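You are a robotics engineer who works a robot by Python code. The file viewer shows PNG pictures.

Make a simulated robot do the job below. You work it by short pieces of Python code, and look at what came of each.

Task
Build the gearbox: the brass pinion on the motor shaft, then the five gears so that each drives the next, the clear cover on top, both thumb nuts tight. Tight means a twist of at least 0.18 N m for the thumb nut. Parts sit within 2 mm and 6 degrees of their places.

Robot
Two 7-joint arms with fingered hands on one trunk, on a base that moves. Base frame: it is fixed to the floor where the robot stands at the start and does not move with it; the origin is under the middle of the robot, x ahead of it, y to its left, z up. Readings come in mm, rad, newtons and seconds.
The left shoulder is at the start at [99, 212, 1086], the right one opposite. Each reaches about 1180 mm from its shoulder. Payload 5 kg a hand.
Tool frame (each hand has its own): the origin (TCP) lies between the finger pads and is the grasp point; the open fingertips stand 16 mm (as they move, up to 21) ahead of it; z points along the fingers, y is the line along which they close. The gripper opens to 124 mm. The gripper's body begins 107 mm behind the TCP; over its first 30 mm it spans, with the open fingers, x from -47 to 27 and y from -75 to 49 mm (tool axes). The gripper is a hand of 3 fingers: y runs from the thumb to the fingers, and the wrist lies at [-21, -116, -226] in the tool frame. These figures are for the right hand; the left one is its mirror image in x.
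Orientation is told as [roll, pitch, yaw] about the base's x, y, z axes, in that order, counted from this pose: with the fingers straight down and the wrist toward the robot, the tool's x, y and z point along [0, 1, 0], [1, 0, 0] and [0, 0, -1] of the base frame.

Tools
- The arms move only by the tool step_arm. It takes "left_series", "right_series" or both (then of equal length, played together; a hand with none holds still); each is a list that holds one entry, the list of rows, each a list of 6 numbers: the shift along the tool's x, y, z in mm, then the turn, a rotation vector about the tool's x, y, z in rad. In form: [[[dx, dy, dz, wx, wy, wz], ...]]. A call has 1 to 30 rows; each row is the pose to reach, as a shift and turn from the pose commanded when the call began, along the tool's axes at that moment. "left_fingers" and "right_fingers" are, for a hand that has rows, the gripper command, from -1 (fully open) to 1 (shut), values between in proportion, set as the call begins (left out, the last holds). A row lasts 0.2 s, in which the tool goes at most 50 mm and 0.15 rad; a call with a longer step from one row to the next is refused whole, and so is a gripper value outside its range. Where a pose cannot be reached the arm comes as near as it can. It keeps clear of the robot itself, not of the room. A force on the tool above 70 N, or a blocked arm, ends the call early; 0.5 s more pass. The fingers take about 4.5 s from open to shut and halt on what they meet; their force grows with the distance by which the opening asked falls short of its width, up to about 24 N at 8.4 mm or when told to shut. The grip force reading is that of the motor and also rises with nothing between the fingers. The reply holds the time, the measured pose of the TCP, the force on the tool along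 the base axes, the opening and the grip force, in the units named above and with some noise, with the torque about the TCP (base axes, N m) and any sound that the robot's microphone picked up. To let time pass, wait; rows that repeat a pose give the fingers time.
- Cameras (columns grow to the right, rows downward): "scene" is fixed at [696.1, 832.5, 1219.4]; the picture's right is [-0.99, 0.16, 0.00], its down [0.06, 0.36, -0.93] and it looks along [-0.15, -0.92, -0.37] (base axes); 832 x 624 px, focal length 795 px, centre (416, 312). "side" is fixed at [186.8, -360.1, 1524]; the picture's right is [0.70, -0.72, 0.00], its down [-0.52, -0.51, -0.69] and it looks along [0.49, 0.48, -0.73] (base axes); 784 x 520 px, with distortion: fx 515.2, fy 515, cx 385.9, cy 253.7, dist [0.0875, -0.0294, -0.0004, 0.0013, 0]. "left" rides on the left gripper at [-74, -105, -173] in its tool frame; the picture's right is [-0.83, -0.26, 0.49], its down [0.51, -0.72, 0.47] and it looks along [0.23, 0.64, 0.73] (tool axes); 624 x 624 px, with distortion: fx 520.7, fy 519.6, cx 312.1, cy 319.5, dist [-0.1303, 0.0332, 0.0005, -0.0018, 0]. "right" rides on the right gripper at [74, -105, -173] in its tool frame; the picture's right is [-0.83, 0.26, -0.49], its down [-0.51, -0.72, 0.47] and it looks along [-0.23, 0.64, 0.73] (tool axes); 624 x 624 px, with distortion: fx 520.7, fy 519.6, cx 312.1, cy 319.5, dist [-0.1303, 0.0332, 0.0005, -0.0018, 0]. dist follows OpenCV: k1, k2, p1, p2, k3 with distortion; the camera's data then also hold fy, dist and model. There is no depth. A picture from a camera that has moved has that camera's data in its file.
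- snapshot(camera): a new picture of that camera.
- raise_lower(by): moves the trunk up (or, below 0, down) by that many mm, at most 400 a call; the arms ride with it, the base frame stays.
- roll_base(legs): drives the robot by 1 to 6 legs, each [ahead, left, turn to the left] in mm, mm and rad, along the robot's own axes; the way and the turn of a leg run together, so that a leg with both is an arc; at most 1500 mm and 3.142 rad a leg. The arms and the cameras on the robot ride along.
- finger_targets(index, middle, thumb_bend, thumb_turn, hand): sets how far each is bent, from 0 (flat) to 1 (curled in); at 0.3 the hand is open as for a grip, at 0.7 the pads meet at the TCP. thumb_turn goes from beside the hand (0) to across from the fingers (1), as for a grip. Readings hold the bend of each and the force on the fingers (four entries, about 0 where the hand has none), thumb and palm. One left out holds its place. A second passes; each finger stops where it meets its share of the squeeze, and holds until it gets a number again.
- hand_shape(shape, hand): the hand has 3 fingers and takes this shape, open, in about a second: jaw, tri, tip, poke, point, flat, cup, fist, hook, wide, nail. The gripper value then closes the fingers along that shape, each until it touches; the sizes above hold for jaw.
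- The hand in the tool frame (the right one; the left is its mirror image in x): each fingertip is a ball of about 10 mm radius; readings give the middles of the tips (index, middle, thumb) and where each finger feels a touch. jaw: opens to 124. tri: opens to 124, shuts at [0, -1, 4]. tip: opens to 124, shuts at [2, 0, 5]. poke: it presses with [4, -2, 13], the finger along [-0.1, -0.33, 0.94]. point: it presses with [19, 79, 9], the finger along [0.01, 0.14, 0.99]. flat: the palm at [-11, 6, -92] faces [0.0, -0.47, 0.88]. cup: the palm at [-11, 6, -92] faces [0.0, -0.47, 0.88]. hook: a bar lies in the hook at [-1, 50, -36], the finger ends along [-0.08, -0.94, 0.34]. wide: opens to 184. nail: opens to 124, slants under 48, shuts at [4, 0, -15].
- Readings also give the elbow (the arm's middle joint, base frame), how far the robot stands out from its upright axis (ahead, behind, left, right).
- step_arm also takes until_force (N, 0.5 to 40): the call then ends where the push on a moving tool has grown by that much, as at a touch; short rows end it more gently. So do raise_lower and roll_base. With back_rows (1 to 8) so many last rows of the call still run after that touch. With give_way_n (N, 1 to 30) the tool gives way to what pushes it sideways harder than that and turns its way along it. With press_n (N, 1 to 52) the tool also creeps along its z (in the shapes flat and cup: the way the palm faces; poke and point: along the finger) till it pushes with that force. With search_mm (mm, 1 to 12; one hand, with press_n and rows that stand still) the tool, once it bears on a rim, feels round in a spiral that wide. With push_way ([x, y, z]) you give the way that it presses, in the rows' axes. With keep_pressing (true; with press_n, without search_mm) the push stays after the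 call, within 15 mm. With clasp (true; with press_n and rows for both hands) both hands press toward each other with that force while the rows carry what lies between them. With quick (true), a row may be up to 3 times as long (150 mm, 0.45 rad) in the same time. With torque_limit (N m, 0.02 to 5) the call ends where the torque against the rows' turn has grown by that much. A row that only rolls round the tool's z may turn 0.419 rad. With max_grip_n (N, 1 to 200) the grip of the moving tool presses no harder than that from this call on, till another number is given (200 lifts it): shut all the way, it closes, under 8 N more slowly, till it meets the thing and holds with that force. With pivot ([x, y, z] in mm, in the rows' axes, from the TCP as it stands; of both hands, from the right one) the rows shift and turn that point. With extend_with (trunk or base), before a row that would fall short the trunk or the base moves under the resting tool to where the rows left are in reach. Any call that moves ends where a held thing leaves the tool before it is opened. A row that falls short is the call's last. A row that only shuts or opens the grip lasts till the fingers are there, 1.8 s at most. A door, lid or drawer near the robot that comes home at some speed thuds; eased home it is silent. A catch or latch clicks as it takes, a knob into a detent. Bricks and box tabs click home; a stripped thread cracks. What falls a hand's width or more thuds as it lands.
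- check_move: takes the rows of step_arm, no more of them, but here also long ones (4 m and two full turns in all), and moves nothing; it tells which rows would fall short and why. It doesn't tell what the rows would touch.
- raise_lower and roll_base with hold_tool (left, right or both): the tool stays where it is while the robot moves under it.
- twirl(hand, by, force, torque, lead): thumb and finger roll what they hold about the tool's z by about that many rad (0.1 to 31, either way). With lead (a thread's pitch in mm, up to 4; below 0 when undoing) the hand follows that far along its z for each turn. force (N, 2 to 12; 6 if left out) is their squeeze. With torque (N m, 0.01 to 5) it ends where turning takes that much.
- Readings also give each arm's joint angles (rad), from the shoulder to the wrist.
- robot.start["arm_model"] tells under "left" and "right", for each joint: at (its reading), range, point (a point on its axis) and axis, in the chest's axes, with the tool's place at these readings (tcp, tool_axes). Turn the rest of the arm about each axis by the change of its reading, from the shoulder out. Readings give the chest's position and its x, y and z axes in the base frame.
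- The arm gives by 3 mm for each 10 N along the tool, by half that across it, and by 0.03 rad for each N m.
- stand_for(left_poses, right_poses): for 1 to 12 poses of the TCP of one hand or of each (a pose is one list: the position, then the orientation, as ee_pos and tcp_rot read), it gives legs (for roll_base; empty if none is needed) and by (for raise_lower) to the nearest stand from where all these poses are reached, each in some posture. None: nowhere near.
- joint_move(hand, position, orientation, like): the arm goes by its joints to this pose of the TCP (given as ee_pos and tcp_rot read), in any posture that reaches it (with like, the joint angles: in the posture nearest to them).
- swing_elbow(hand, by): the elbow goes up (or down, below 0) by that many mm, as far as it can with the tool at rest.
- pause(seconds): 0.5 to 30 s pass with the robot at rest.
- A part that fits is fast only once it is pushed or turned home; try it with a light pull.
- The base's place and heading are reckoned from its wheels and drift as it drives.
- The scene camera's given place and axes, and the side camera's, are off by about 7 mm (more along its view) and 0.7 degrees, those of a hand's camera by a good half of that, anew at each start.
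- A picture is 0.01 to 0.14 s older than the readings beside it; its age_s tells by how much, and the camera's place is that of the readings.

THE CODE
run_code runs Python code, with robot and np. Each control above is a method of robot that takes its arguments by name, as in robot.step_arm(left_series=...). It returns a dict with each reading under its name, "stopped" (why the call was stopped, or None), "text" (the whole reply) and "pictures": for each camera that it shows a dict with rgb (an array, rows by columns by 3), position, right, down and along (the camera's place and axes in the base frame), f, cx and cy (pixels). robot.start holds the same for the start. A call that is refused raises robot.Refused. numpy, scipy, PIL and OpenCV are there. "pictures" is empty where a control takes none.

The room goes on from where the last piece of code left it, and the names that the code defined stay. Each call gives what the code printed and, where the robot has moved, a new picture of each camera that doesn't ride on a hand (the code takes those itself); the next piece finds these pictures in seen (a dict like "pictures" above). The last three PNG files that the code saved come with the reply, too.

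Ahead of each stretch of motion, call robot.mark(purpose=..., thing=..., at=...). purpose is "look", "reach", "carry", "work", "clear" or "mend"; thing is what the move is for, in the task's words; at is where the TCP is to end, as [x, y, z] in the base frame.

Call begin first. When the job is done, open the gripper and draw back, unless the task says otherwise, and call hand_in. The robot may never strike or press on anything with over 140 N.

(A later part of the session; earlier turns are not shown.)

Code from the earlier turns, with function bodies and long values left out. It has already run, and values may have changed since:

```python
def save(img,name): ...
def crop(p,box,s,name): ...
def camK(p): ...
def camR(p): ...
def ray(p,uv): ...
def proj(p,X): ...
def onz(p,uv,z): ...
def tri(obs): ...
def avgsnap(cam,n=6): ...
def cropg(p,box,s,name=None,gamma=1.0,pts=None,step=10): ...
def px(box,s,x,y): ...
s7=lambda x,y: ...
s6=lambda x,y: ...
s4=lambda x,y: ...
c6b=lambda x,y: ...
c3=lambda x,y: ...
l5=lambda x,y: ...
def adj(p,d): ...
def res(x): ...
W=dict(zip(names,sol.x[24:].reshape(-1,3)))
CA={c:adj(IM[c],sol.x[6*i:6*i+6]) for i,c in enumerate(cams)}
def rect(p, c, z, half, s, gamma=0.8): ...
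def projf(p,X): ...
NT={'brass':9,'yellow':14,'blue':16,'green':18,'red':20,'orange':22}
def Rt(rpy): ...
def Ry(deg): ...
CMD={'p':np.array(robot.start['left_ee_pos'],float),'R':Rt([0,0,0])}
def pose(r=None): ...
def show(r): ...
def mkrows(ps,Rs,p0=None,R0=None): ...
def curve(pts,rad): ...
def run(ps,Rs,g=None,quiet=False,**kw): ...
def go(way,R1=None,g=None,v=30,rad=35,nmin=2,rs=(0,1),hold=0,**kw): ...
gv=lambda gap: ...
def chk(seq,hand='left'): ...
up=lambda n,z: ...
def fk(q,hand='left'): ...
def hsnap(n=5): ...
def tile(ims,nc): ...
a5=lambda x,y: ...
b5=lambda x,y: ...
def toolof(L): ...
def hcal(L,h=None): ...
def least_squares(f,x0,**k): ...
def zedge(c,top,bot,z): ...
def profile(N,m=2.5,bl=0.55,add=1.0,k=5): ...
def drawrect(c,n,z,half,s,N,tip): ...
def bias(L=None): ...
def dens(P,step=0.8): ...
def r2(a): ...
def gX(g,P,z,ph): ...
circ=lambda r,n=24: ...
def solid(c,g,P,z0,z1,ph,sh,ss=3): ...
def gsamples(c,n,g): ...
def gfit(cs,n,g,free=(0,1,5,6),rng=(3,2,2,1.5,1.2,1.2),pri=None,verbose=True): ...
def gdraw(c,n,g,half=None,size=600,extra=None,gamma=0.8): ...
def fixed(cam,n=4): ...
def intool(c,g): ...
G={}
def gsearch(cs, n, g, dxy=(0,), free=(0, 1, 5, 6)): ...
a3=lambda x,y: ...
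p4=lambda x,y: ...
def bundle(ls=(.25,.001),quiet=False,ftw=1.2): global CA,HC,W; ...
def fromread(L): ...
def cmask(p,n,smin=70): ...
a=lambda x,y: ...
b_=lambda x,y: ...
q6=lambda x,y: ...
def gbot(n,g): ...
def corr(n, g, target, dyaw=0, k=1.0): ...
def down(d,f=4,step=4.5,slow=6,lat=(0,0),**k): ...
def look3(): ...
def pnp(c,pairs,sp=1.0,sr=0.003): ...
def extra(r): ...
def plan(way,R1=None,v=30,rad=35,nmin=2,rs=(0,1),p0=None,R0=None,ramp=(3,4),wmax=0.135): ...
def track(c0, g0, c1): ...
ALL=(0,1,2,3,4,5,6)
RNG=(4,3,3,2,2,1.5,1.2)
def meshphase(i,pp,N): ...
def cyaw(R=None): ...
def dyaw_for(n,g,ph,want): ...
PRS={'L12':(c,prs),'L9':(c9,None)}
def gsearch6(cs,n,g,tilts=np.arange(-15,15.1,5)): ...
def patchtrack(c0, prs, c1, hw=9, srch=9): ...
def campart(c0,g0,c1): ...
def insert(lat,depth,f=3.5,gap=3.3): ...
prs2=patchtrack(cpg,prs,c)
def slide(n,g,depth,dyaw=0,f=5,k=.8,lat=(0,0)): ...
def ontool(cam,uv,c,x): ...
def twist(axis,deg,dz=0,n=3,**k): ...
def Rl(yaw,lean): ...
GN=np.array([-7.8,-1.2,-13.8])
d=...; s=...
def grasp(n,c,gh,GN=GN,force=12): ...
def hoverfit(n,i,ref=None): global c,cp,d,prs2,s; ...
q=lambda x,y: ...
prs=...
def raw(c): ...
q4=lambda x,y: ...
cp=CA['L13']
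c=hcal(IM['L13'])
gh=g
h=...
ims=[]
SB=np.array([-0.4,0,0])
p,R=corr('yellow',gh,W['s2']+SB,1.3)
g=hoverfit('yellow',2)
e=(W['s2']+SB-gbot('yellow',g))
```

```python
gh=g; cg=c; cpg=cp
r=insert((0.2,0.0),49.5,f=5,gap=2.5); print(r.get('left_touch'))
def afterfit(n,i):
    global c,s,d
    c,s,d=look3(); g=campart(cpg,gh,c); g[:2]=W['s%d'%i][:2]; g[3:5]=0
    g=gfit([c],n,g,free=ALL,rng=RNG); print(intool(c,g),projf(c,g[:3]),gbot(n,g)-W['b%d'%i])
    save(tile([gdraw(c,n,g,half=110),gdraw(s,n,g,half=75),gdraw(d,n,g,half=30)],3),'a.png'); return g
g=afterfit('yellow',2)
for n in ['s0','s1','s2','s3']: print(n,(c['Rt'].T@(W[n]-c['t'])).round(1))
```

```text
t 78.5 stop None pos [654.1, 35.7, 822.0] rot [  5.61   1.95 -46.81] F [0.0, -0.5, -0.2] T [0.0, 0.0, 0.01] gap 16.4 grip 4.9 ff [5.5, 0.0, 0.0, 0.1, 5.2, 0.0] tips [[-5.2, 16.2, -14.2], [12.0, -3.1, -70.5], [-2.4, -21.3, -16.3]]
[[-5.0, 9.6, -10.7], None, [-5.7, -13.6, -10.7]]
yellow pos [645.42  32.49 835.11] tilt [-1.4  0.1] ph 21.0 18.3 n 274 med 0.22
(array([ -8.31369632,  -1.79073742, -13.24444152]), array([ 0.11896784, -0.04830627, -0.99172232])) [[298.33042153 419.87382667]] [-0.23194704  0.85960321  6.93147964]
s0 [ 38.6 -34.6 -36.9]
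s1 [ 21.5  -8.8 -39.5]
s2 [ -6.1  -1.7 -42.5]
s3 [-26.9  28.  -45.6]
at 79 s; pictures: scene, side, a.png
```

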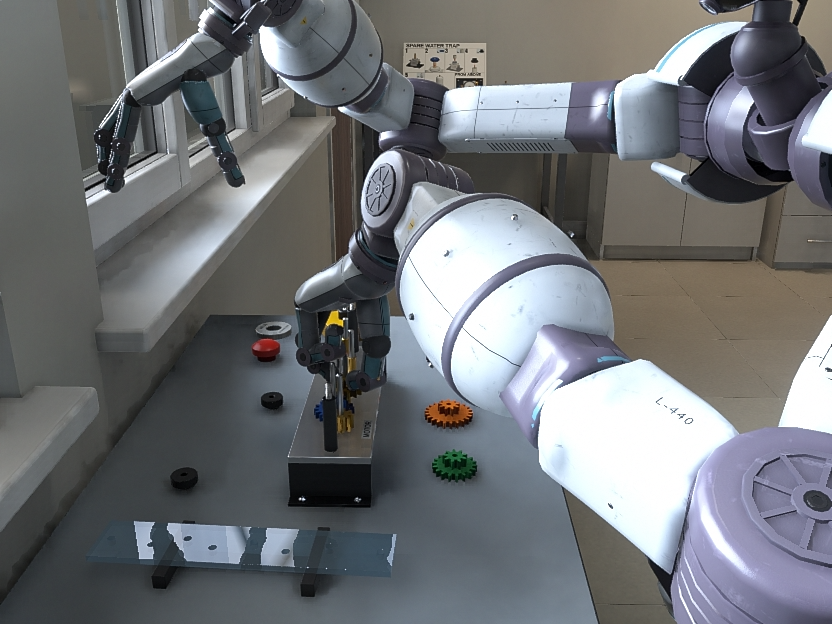

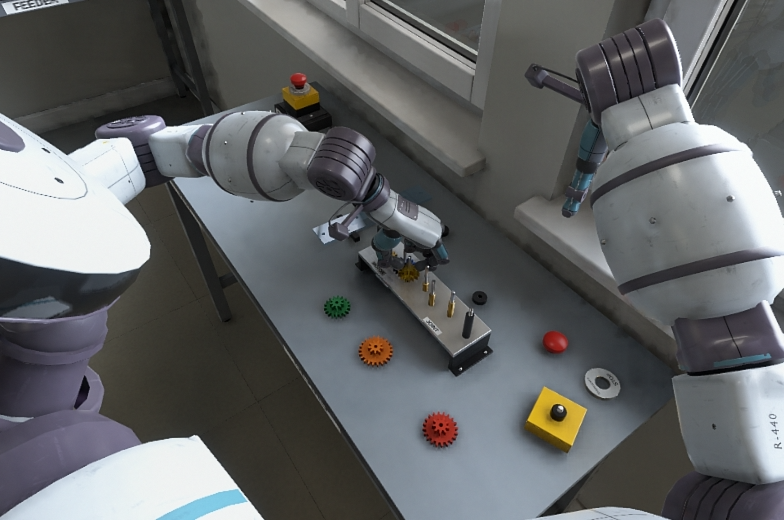

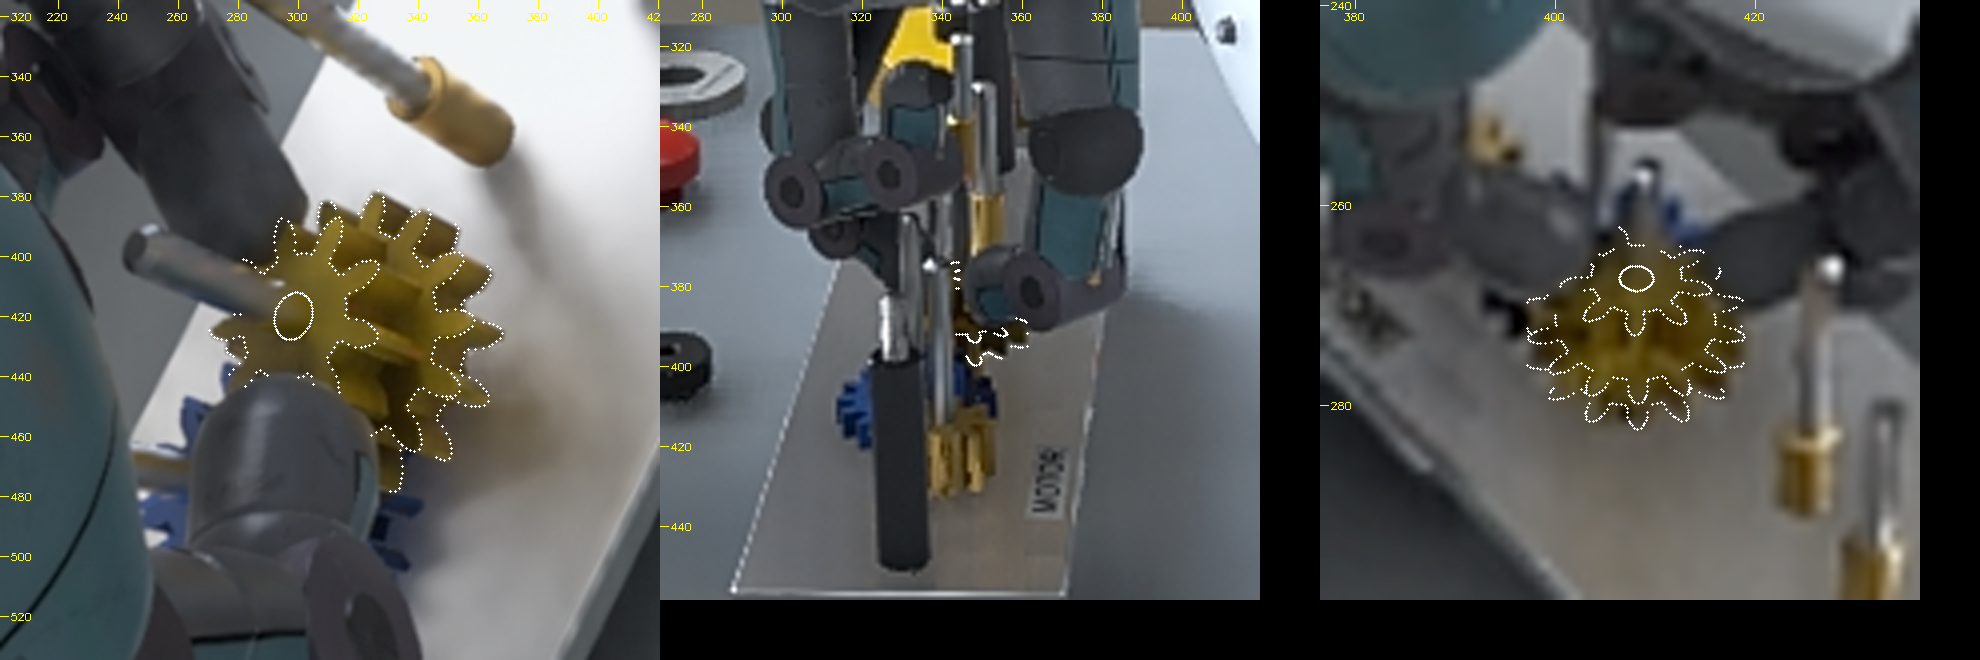

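```python
G['yellow']=g
def release_and_go(n,yaw,mid=None,zsafe=885,lean=4):
    Rg=Rl(yaw,lean); tgt=W[n]-Rg@GN+[0,0,14]; p=CMD['p']
    pre=[p+[0,0,z] for z in [0.5,1.5,4]]
    way=[np.r_[p[:2],zsafe-17],np.r_[p[:2],zsafe+8]]+([np.array(mid,float)] if mid is not None else [])+[np.r_[tgt[:2],825],tgt]
    ps,Rs=plan(way,Rg,v=34,rad=40,rs=(.2,.75),p0=pre[-1],ramp=(2.5,4)); ps=pre+ps; Rs=[CMD['R']]*3+Rs
    t=robot.check_move(left_series=[mkrows(ps,Rs)])['text']; print(len(ps),t)
    if not t.startswith('every'): return None
    robot.mark(purpose='reach',thing=n+' gear',at=[float(x) for x in tgt-[0,0,14]])
    return run(ps,Rs,gv(29.5))
def prelook(n,prev,i,z):
    global c,s,d
    c,s,d=look3()
    g=gsearch([c],n,np.r_[W[n],0,0,0,0],dxy=np.arange(-3,3.1,1)); g=gfit([c],n,g,free=(0,1,2,5,6)); print(intool(c,g))
    gb=gfit([s,d],prev,np.r_[(W['s%d'%i]+SB)[:2],z,0,0,G[prev][5:]],free=(2,5,6))
    save(tile([gdraw(c,n,g),gdraw(d,prev,gb),gdraw(s,prev,gb)],3),'a.png'); return g
r=release_and_go('red',-15,mid=[560,-60,890])
if r: gh=prelook('red','yellow',2,830.5)
```

```text
19 every row is in reach
left fingertips at the last pose, as now bent (base frame): [[509.0, -182.0, 783.0], [493.0, -163.0, 840.0], [473.0, -170.0, 785.0]]
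t 83.7 stop None pos [492.2, -170.2, 769.1] rot [  4.07  -0.06 -14.73] F [-0.2, -0.5, 0.5] T [-0.01, 0.0, -0.02] gap 29.5 grip 0.0 ff [0.1, 0.0, 0.1, 0.0, 0.0, 0.0] tips [[-5.1, 24.3, -14.6], [12.9, -3.6, -57.6], [-3.2, -25.3, -15.7]]
red pos [ 489.26 -180.74  769.71] tilt [0. 0.] ph 15.8 9.8 n 555 med 0.29
red pos [ 489.96 -180.45  768.69] tilt [0. 0.] ph 15.7 9.8 n 556 med 0.25
(array([-9.75815966, -1.01431814, -0.09118822]), array([ 7.15713402e-02, -1.37241614e-04, -9.97435474e-01]))
yellow pos [645.21  31.2  830.62] tilt [0. 0.] ph 23.1 20.5 n 568 med 0.32
at 84 s; pictures: scene, side, a.png
```

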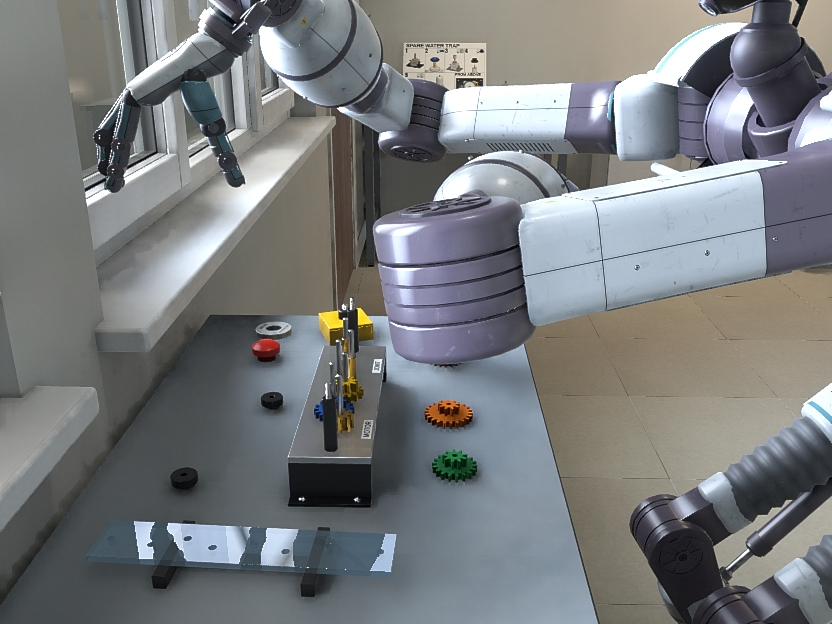

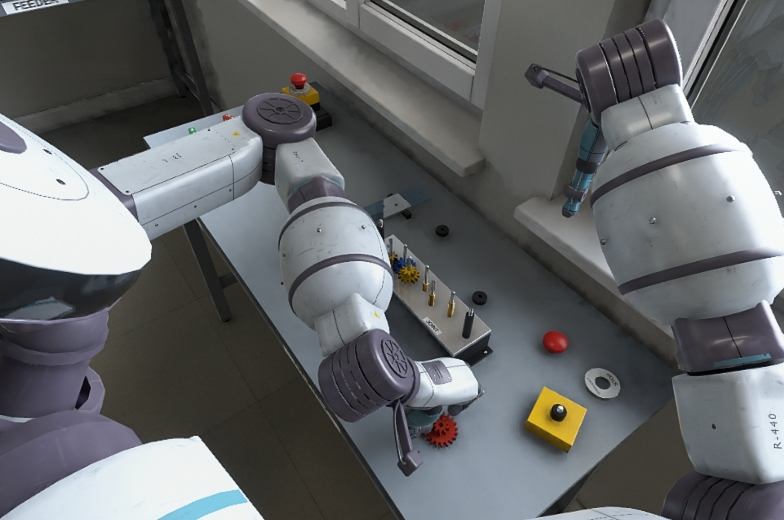

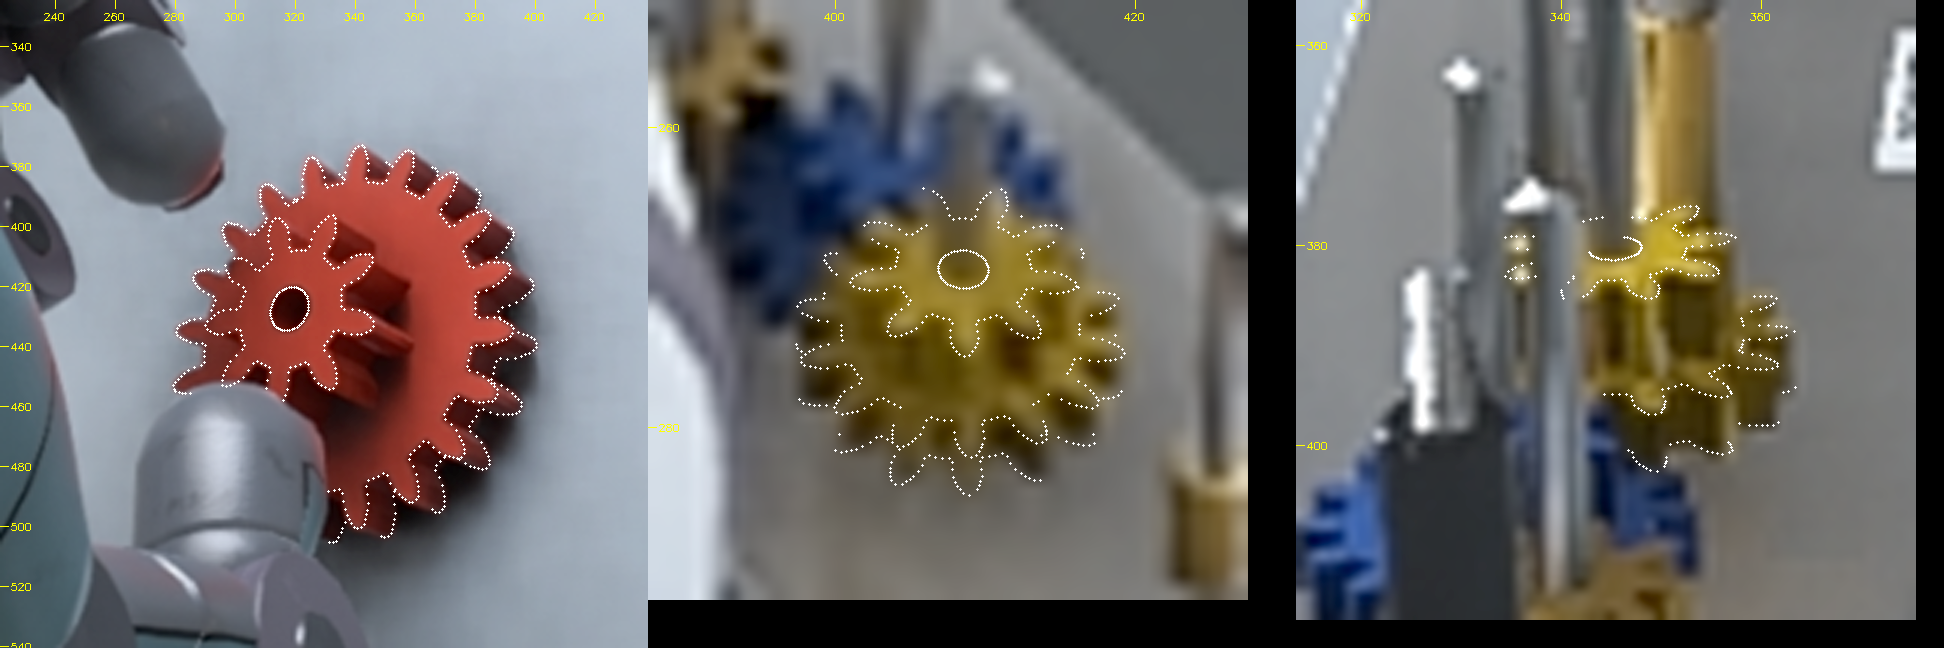

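```python
G['yellow'][2]=830.6; G['yellow'][5]=np.radians(22.5)
GN=np.array([-8.0,-1.5,-13.9])
cg,gh,ok=grasp('red',c,gh)
save(gdraw(cg,'red',gh),'a.png')
```

```text
red pos [ 490.91 -179.29  768.74] tilt [0. 0.] ph 15.6 9.7 n 534 med 0.29
before closing [ -7.53108153  -0.88813483 -13.97313651] None [-0.4, -0.3, 0.1] None
t 86.7 stop None pos [493.2, -171.6, 754.9] rot [  3.95  -0.06 -14.73] F [-0.5, 0.3, 1.4] T [0.04, 0.0, 0.0] gap 15.7 grip 11.7 ff [10.8, 0.0, 0.1, 0.1, 10.6, 0.0] tips [[-4.8, 17.0, -14.1], [12.1, -4.0, -66.0], [-3.3, -21.7, -15.7]]
[[-4.9, 10.3, -9.2], None, [-7.7, -15.2, -8.9]] [0.06, -0.08, 0.3]
red pos [ 487.46 -179.83  769.18] tilt [-0.2 -0.3] ph 12.9 7.1 n 477 med 0.26
(array([ -8.13431666,  -2.23795649, -13.35755454]), array([ 0.0741878 , -0.00681507, -0.997221  ])) [[298.04561157 420.98209721]]
at 87 s; pictures: scene, side, a.png
```

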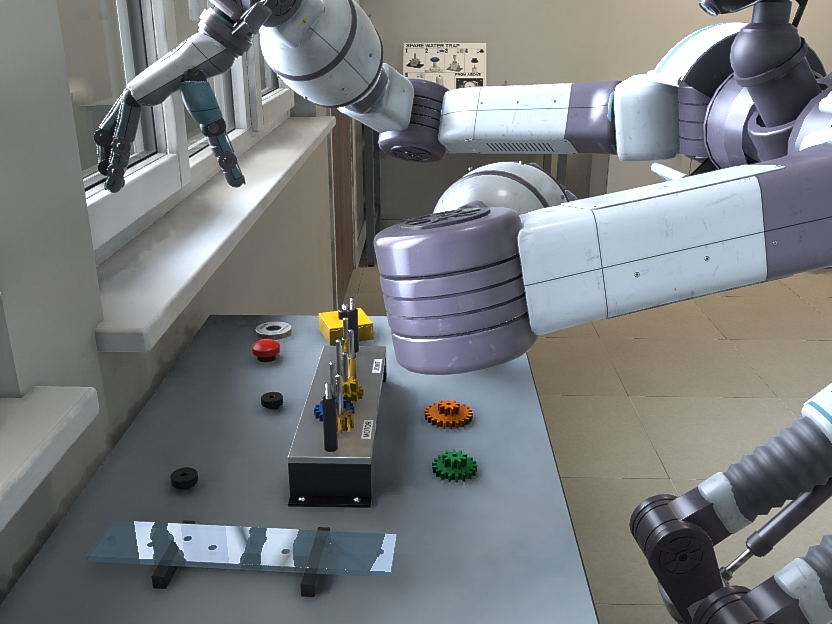

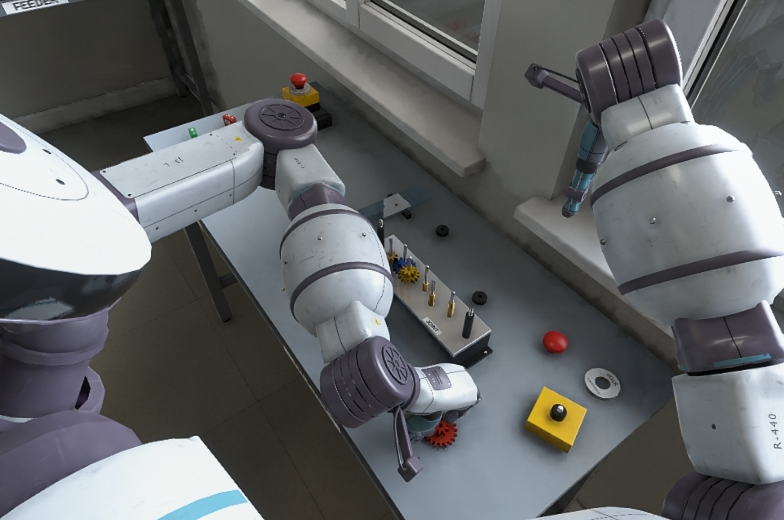

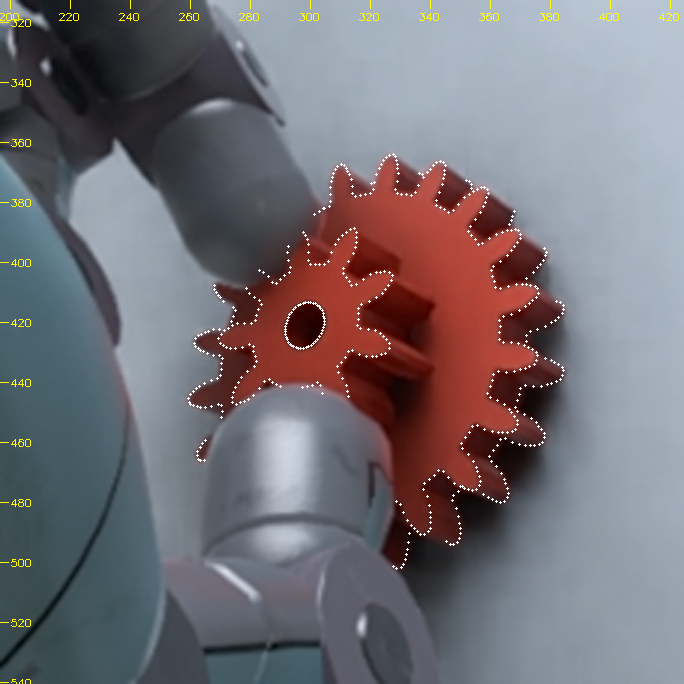

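```python
def carry(n,i,prev,want,mid):
    ph=meshphase(i,np.degrees(G[prev][5]),NT[n]); dy=dyaw_for(n,gh,ph,want); print(ph,dy,cyaw()+dy)
    p,R=corr(n,gh,W['s%d'%i]+SB,dy); p[2]+=870.5-gbot(n,gh)[2]
    way=[CMD['p']+[0,0,45],np.r_[mid,p[2]+12],p+[0,0,16],p]
    ps,Rs=plan(way,R,v=24,rad=45,rs=(.3,.9),ramp=(4,4))
    t=robot.check_move(left_series=[mkrows(ps,Rs)])['text']; print(len(ps),t)
    if not t.startswith('every'): return None
    robot.mark(purpose='carry',thing=n+' gear',at=[float(p[0]),float(p[1]),float(W['b%d'%i][2]+9)])
    r=run(ps,Rs); print(r.get('left_touch')); return r
r=carry('red',3,'yellow',-25,(545,-75))
if r: g=hoverfit('red',3)
```

```text
5.734799126136707 -1.3689870073727377 -16.368987007372745
18 every row is in reach
left fingertips at the last pose, as now bent (base frame): [[671.0, -8.0, 889.0], [655.0, 11.0, 943.0], [634.0, 5.0, 891.0]]
t 90.7 stop None pos [656.6, 3.0, 875.9] rot [  4.41   0.46 -16.04] F [-0.5, -0.3, 1.0] T [0.0, 0.02, 0.03] gap 14.4 grip 12.0 ff [10.7, 0.0, 0.0, 0.0, 10.2, 0.1] tips [[-5.6, 15.6, -14.3], [13.3, -2.0, -71.0], [-3.3, -21.7, -15.7]]
[[-5.6, 10.1, -10.3], None, [-7.6, -14.8, -9.2]]
tracked ['pB', 'nut2']
red pos [650.98  -4.81 889.07] tilt [-1.  -0.1] ph 11.6 5.8 n 465 med 0.28
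red pos [651.05  -4.82 889.05] tilt [-1.  -0.1] ph 11.5 5.7 n 1114 med 0.35
(array([ -8.45024231,  -2.5959336 , -13.17614257]), array([ 0.09361284, -0.01656375, -0.99547088])) [[299.24867951 421.54443656]] off [ 0.52 -0.32  6.6 ] [ 0.45 -0.34  6.62]
at 91 s; pictures: scene, side, b.png
```

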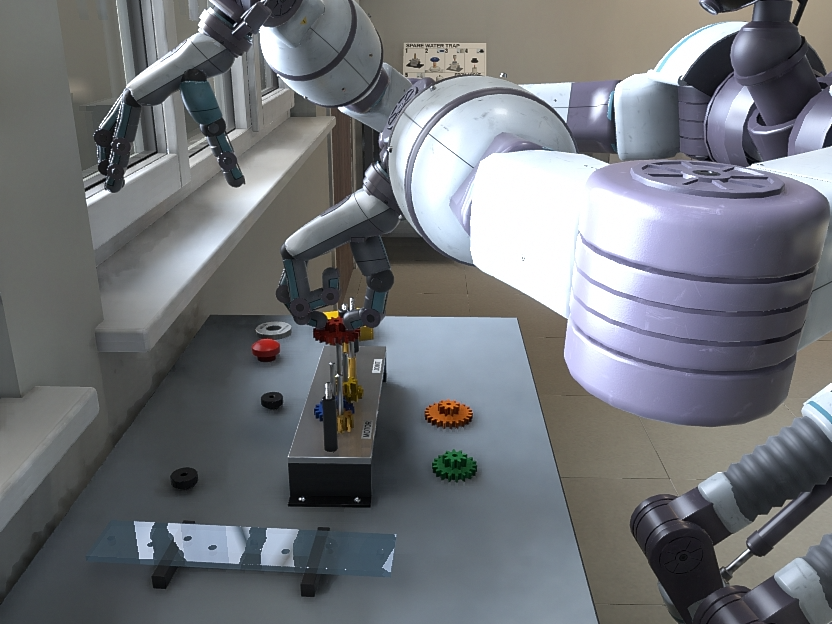

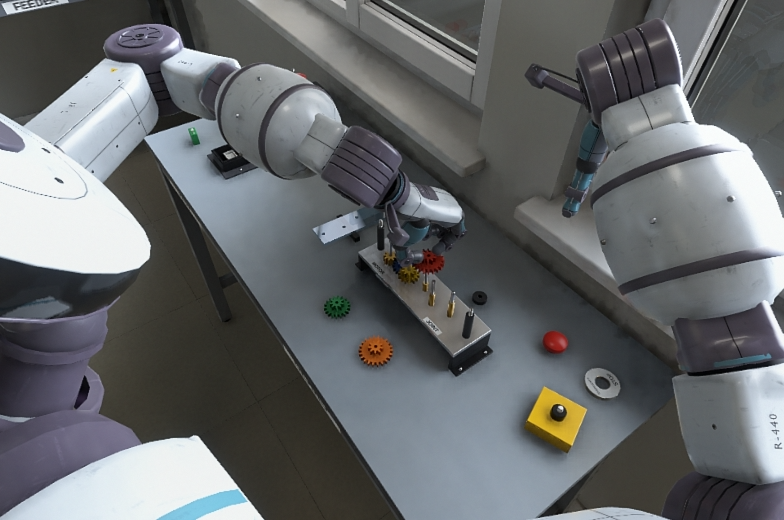

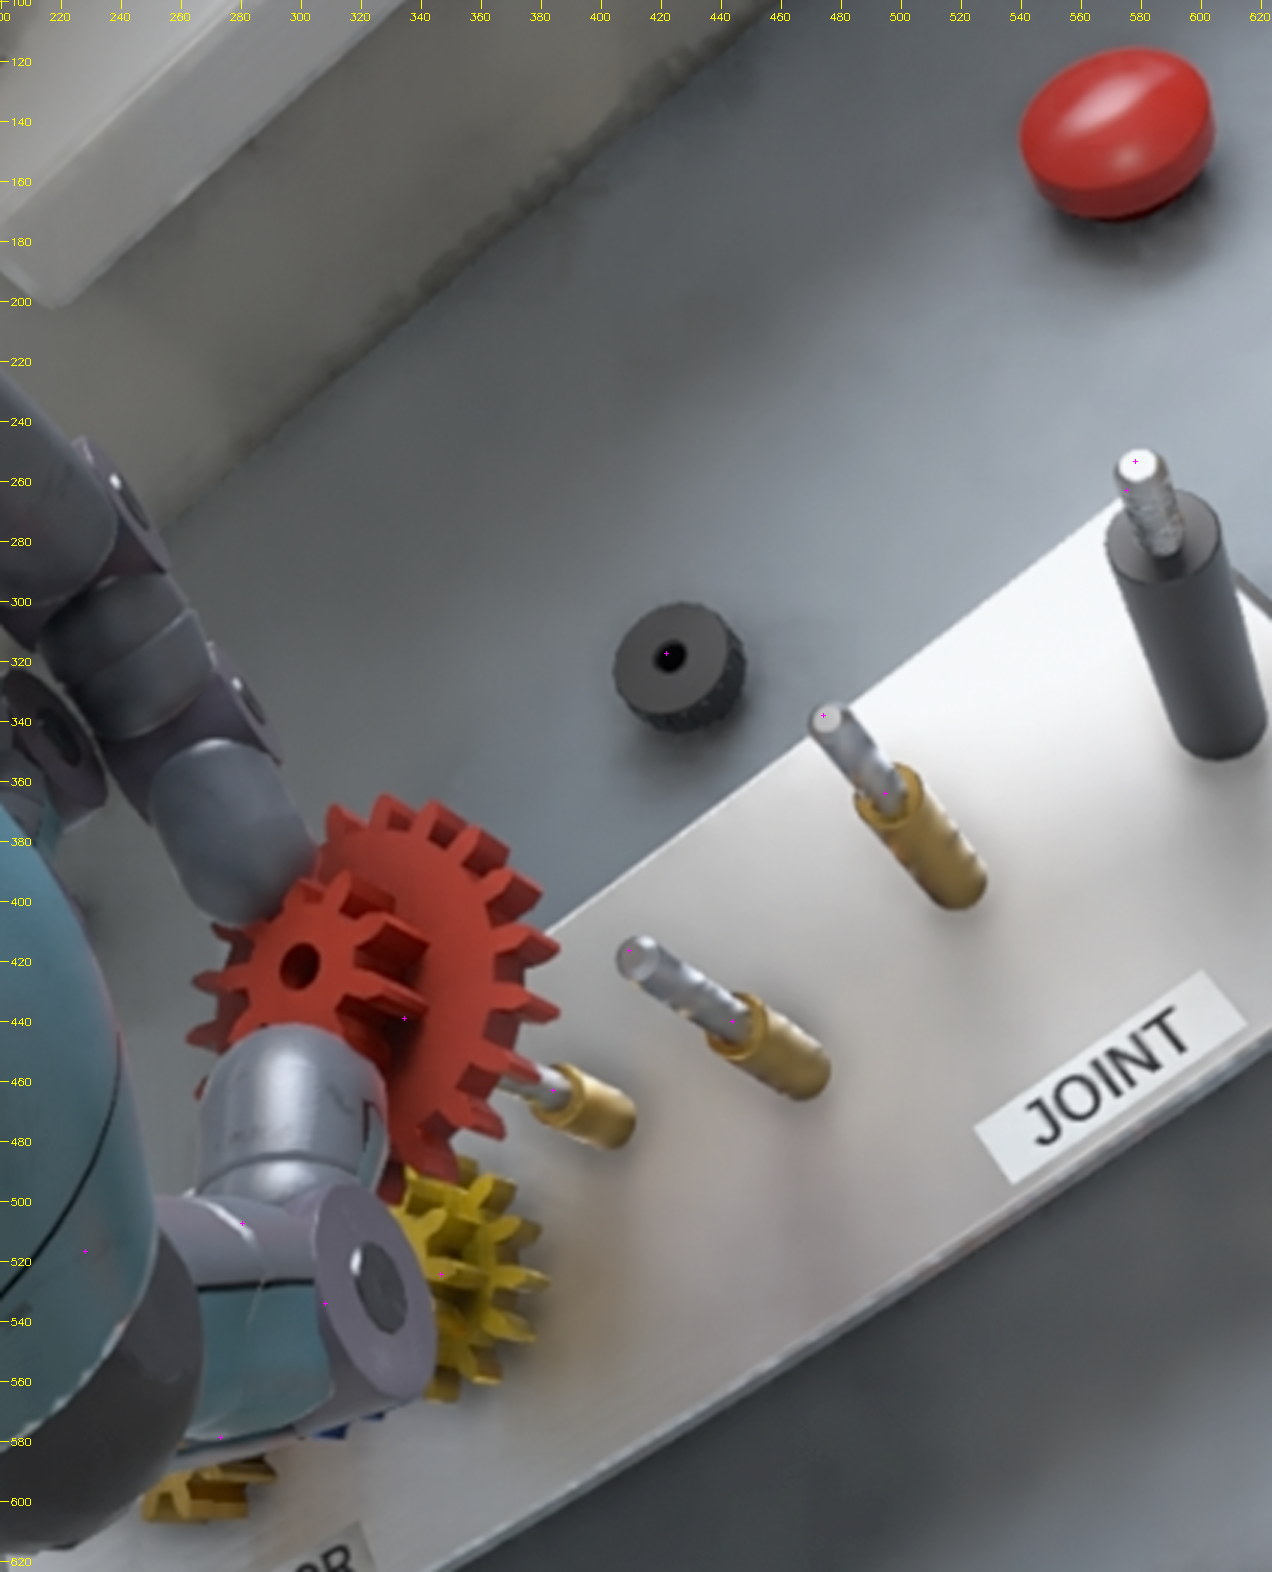

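```python
prs=[('s4',q(633,956)),('s5',q(827,718)),('pB',q(1137,464)),('b3',q(556,1094)),('b4',q(735,1023)),('b5',q(887,794)),('nut2',q(670,656))]
cp=pnp(c,prs); REF=(cp,prs); PRS['L14']=(c,prs)
g1=gfit([cp],'red',g,free=ALL,rng=RNG); g=gfit([cp,s,d],'red',g1,free=ALL); g2=gfit([s,d],'red',g,free=(0,1,2))
for h in [g1,g,g2]: print((gbot('red',h)-W['s3']).round(2))
G['yellow']=gsearch([cp],'yellow',np.r_[W['s2'][:2],830.6,0,0,0,0],dxy=(-.5,0,.5)); print(meshphase(3,np.degrees(G['yellow'][5]),20))
save(tile([gdraw(cp,'red',g),gdraw(s,'red',g,extra=[W['s3']],half=50),gdraw(d,'red',g)],3),'c.png')
```

```text
pnp [ 0.18 -0.23  0.15] [ 1.8 -1.7 -1.2] [-0.2 -0.7 -0.4  0.2  0.2 -0.   0.2 -0.2  0.2  0.4  0.3  0.5 -0.4 -0.1]
red pos [651.48  -4.92 889.5 ] tilt [-1.  -0.2] ph 11.5 5.7 n 472 med 0.29
red pos [651.65  -4.8  889.29] tilt [-1.1 -0.2] ph 11.6 5.7 n 1138 med 0.31
red pos [651.98  -3.84 889.7 ] tilt [-1.1 -0.2] ph 11.6 5.7 n 694 med 0.27
[ 0.98 -0.4   7.05]
[ 1.14 -0.32  6.85]
[1.46 0.65 7.25]
yellow pos [645.35  30.88 830.6 ] tilt [0. 0.] ph 23.6 21.1 n 208 med 0.27
5.2356656251212925
at 91 s; pictures: none, as the robot has not moved
```

```python
SB=np.array([-0.35,-0.1,0])
def align(n,i,prev):
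    global gh,cg,cpg
    P=360/NT[n]; dy=(meshphase(i,np.degrees(G[prev][5]),NT[n])-np.degrees(g[6])+P/2)%P-P/2; print('dyaw',dy)
    gh=g; cg=cp; cpg=cp
    p,R=corr(n,gh,W['s%d'%i]+SB,dy)
    go([p-[0,0,gbot(n,gh)[2]-W['s%d'%i][2]-3.0]],R,v=3,nmin=3)
    h=hoverfit(n,i); gh=h; cg=cp; cpg=cp
    return h,W['s%d'%i]+SB-gbot(n,h)
g,e=align('red',3,'yellow'); print(e)
if np.linalg.norm(e[:2])<0.9 and np.abs(g[3:5]).max()<0.02 and len(prs2)>=4:
    r=insert(e[:2]*.9,g[2]-842,f=5,gap=-e[2]); print(r.get('left_touch'))
    g=afterfit('red',3)
```

```text
dyaw -0.46308953974520684
t 91.9 stop None pos [655.4, 1.9, 873.0] rot [  5.39   0.69 -16.56] F [0.8, -0.2, -0.1] T [-0.01, 0.04, -0.04] gap 14.4 grip 11.9 ff [10.7, 0.0, 0.0, 0.0, 10.4, 0.1] tips [[-5.6, 15.6, -14.3], [13.3, -2.0, -71.0], [-3.3, -21.7, -15.7]]
tracked ['s4', 'pB', 'b4', 'nut2']
pnp [-0.14 -0.63  0.6 ] [ 3.5 -2.1 -1.2] [-0.3 -0.4  0.3  0.2  0.3  0.1 -0.4  0.2]
red pos [650.15  -5.56 885.75] tilt [ 0.1 -0.4] ph 10.9 5.2 n 461 med 0.29
red pos [650.28  -5.43 885.58] tilt [-0.  -0.3] ph 11.0 5.2 n 1123 med 0.32
(array([ -8.37404973,  -2.23842571, -14.00897312]), array([ 0.09324403, -0.017019  , -0.99549782])) [[299.20340512 421.77641407]] off [-0.19 -0.62  3.13] [-0.32 -0.71  3.34]
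[-0.16314649  0.51792429 -3.13365536]
t 95.3 stop None pos [654.0, 3.7, 827.8] rot [  5.39   0.69 -16.56] F [-1.0, 0.5, 0.1] T [0.0, 0.01, 0.03] gap 14.3 grip 12.6 ff [10.6, 0.0, 0.0, 0.1, 10.2, 0.0] tips [[-5.6, 15.6, -14.3], [13.3, -2.0, -71.0], [-3.3, -21.7, -15.7]]
[[-5.8, 9.7, -10.3], None, [-7.8, -15.4, -7.2]]
red pos [650.8   -5.79 840.49] tilt [-0.3 -0.8] ph 11.5 5.6 n 353 med 0.25
(array([ -8.48943989,  -2.53280936, -12.76528485]), array([ 0.09516073, -0.02426555, -0.99516613])) [[299.84242074 421.73982628]] [ 0.46415594 -1.05503275  3.15898006]
at 95 s; pictures: scene, side, b.png, a.png
```

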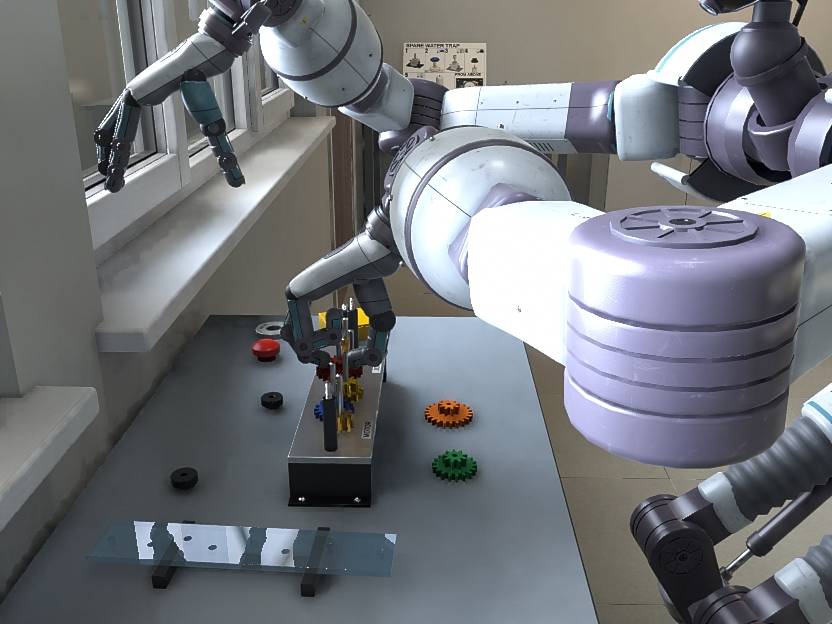

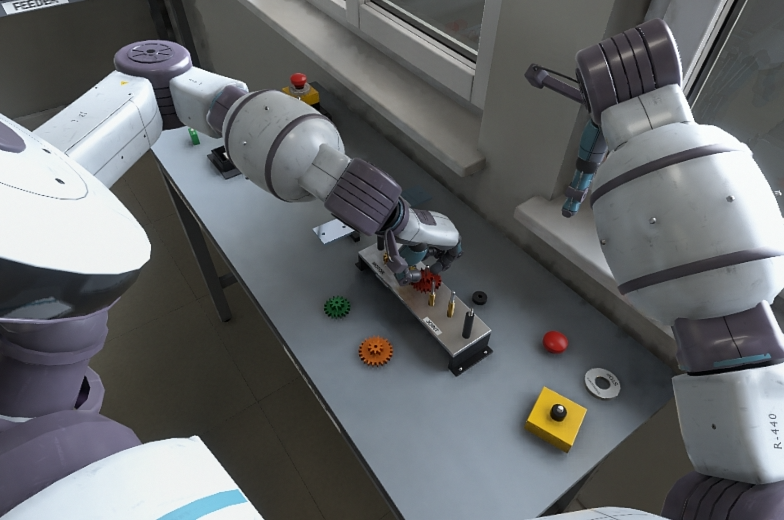

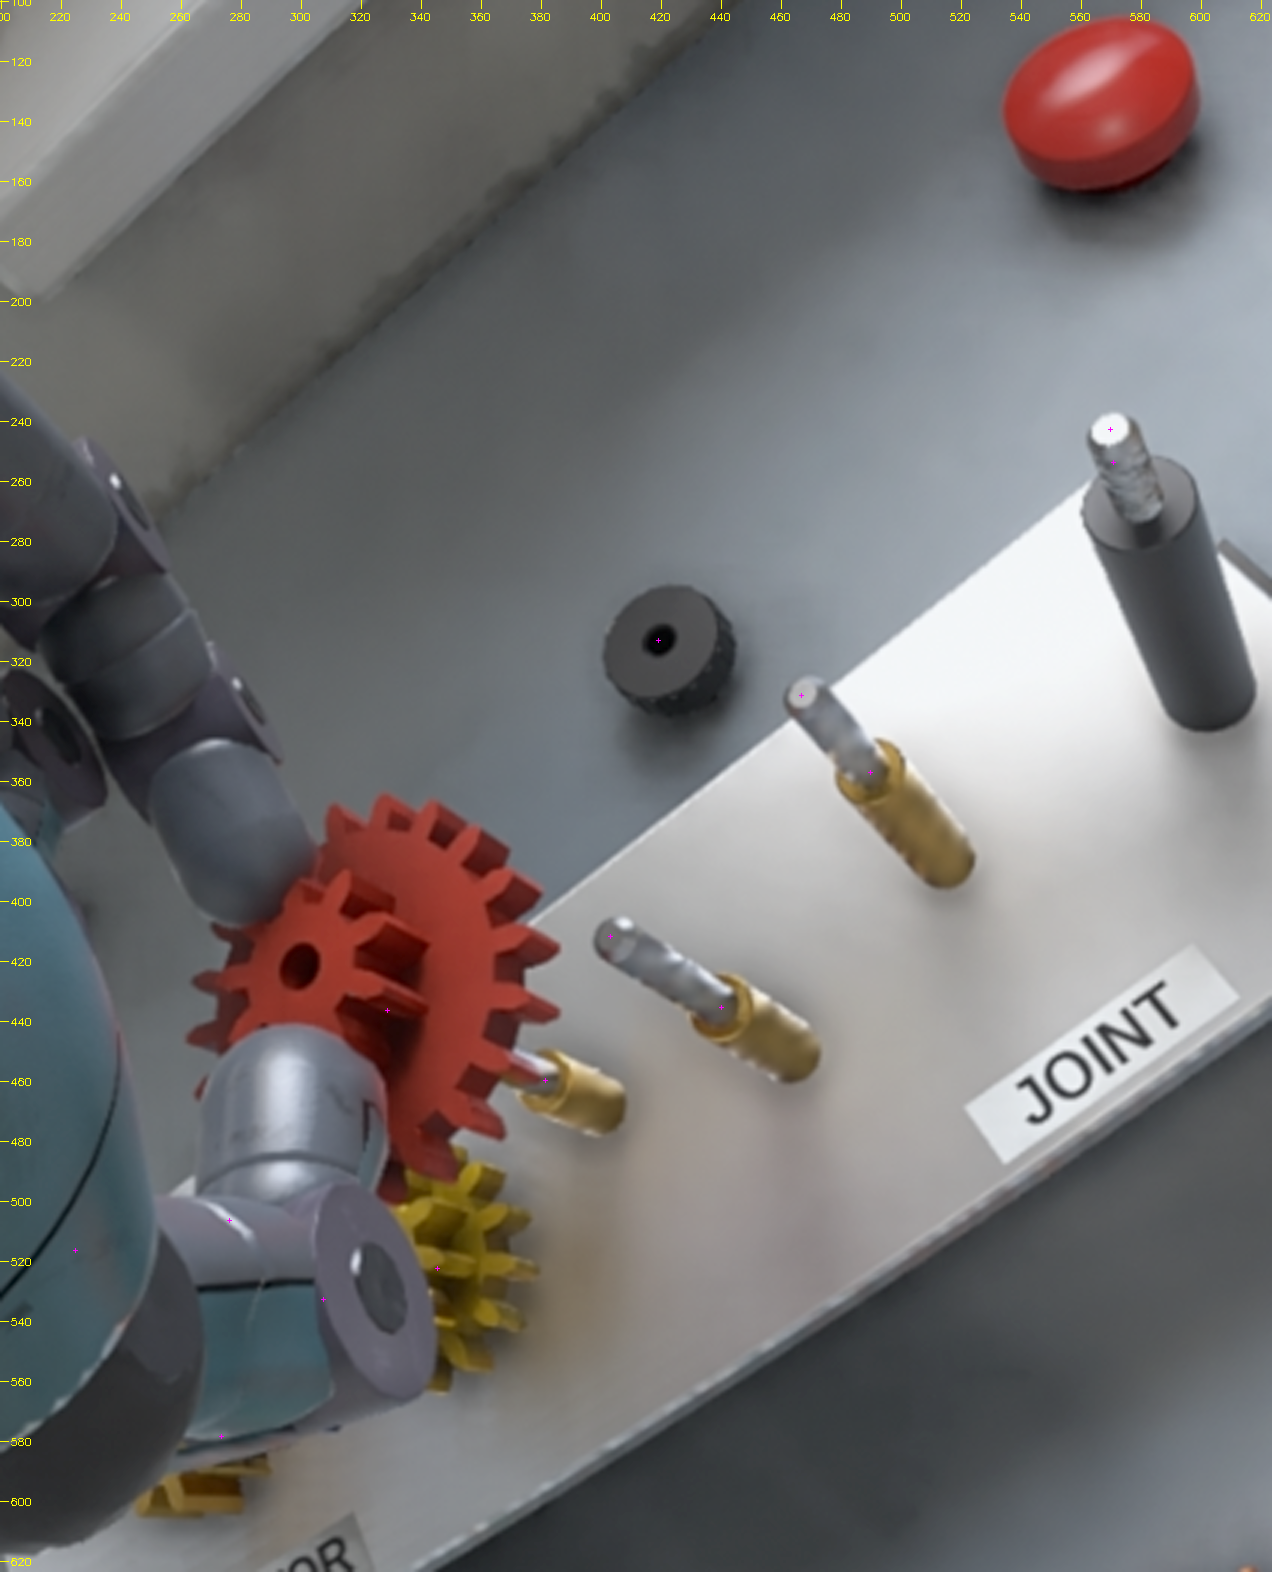

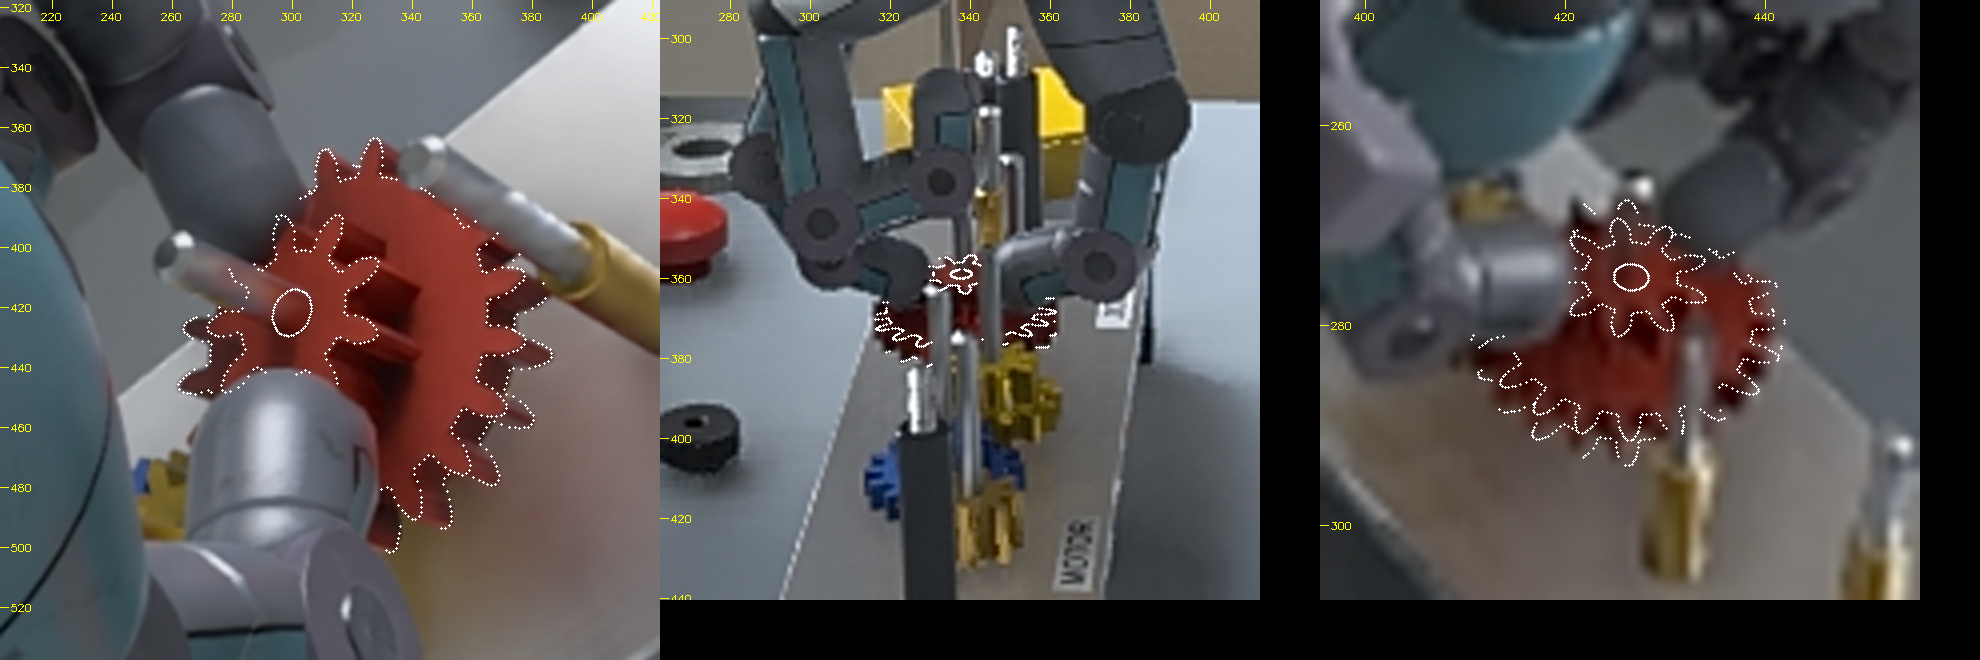

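```python
G['red']=g
r=release_and_go('green',-45,mid=[575,70,880],zsafe=878,lean=4.5)
if r:
    gh=prelook('green','red',3,839.5)
    cg,gh,ok=grasp('green',c,gh)
    save(gdraw(cg,'green',gh),'b.png')
```

```text
15 every row is in reach
left fingertips at the last pose, as now bent (base frame): [[549.0, 95.0, 784.0], [546.0, 118.0, 842.0], [524.0, 124.0, 786.0]]
t 99.6 stop None pos [539.8, 112.2, 771.0] rot [  4.41   0.06 -44.86] F [0.3, 0.7, -0.4] T [-0.01, 0.05, 0.0] gap 30.0 grip 0.0 ff [0.1, 0.0, 0.0, 0.0, 0.0, 0.0] tips [[-4.7, 25.1, -13.8], [12.9, -6.1, -57.1], [-3.0, -25.8, -16.2]]
green pos [535.08 105.54 769.72] tilt [0. 0.] ph 24.3 4.5 n 428 med 0.24
green pos [534.63 105.57 770.35] tilt [0. 0.] ph 24.2 4.5 n 434 med 0.24
(array([-8.43873711,  0.9561486 ,  1.9353609 ]), array([ 0.07878927, -0.00185378, -0.99688957]))
red pos [650.21  -4.92 839.66] tilt [0. 0.] ph 9.9 4.5 n 854 med 0.29
green pos [535.42 106.48 768.75] tilt [0. 0.] ph 24.1 4.6 n 405 med 0.24
before closing [ -8.76148994  -3.59135775 -14.7631211 ] None [0.4, -0.1, 0.4] None
t 102.2 stop None pos [541.7, 111.7, 755.8] rot [  4.41   0.06 -44.86] F [-0.5, 0.4, -0.4] T [0.0, 0.0, 0.01] gap 21.6 grip 12.0 ff [0.5, 0.0, 0.0, 0.1, 0.4, 0.0] tips [[-4.6, 19.1, -15.6], [12.9, -6.1, -57.1], [-2.9, -21.5, -16.8]]
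[[-4.8, 10.7, -12.8], None, [-2.9, -13.7, -13.2]] None
green pos [535.2  106.42 769.24] tilt [-0.6 -0.1] ph 22.5 2.8 n 383 med 0.27
(array([ -7.56419811,  -1.37827364, -13.2831235 ]), array([ 0.08491277, -0.01158921, -0.99632099])) [[296.38622152 419.82822649]]
at 102 s; pictures: scene, side, a.png, b.png
```

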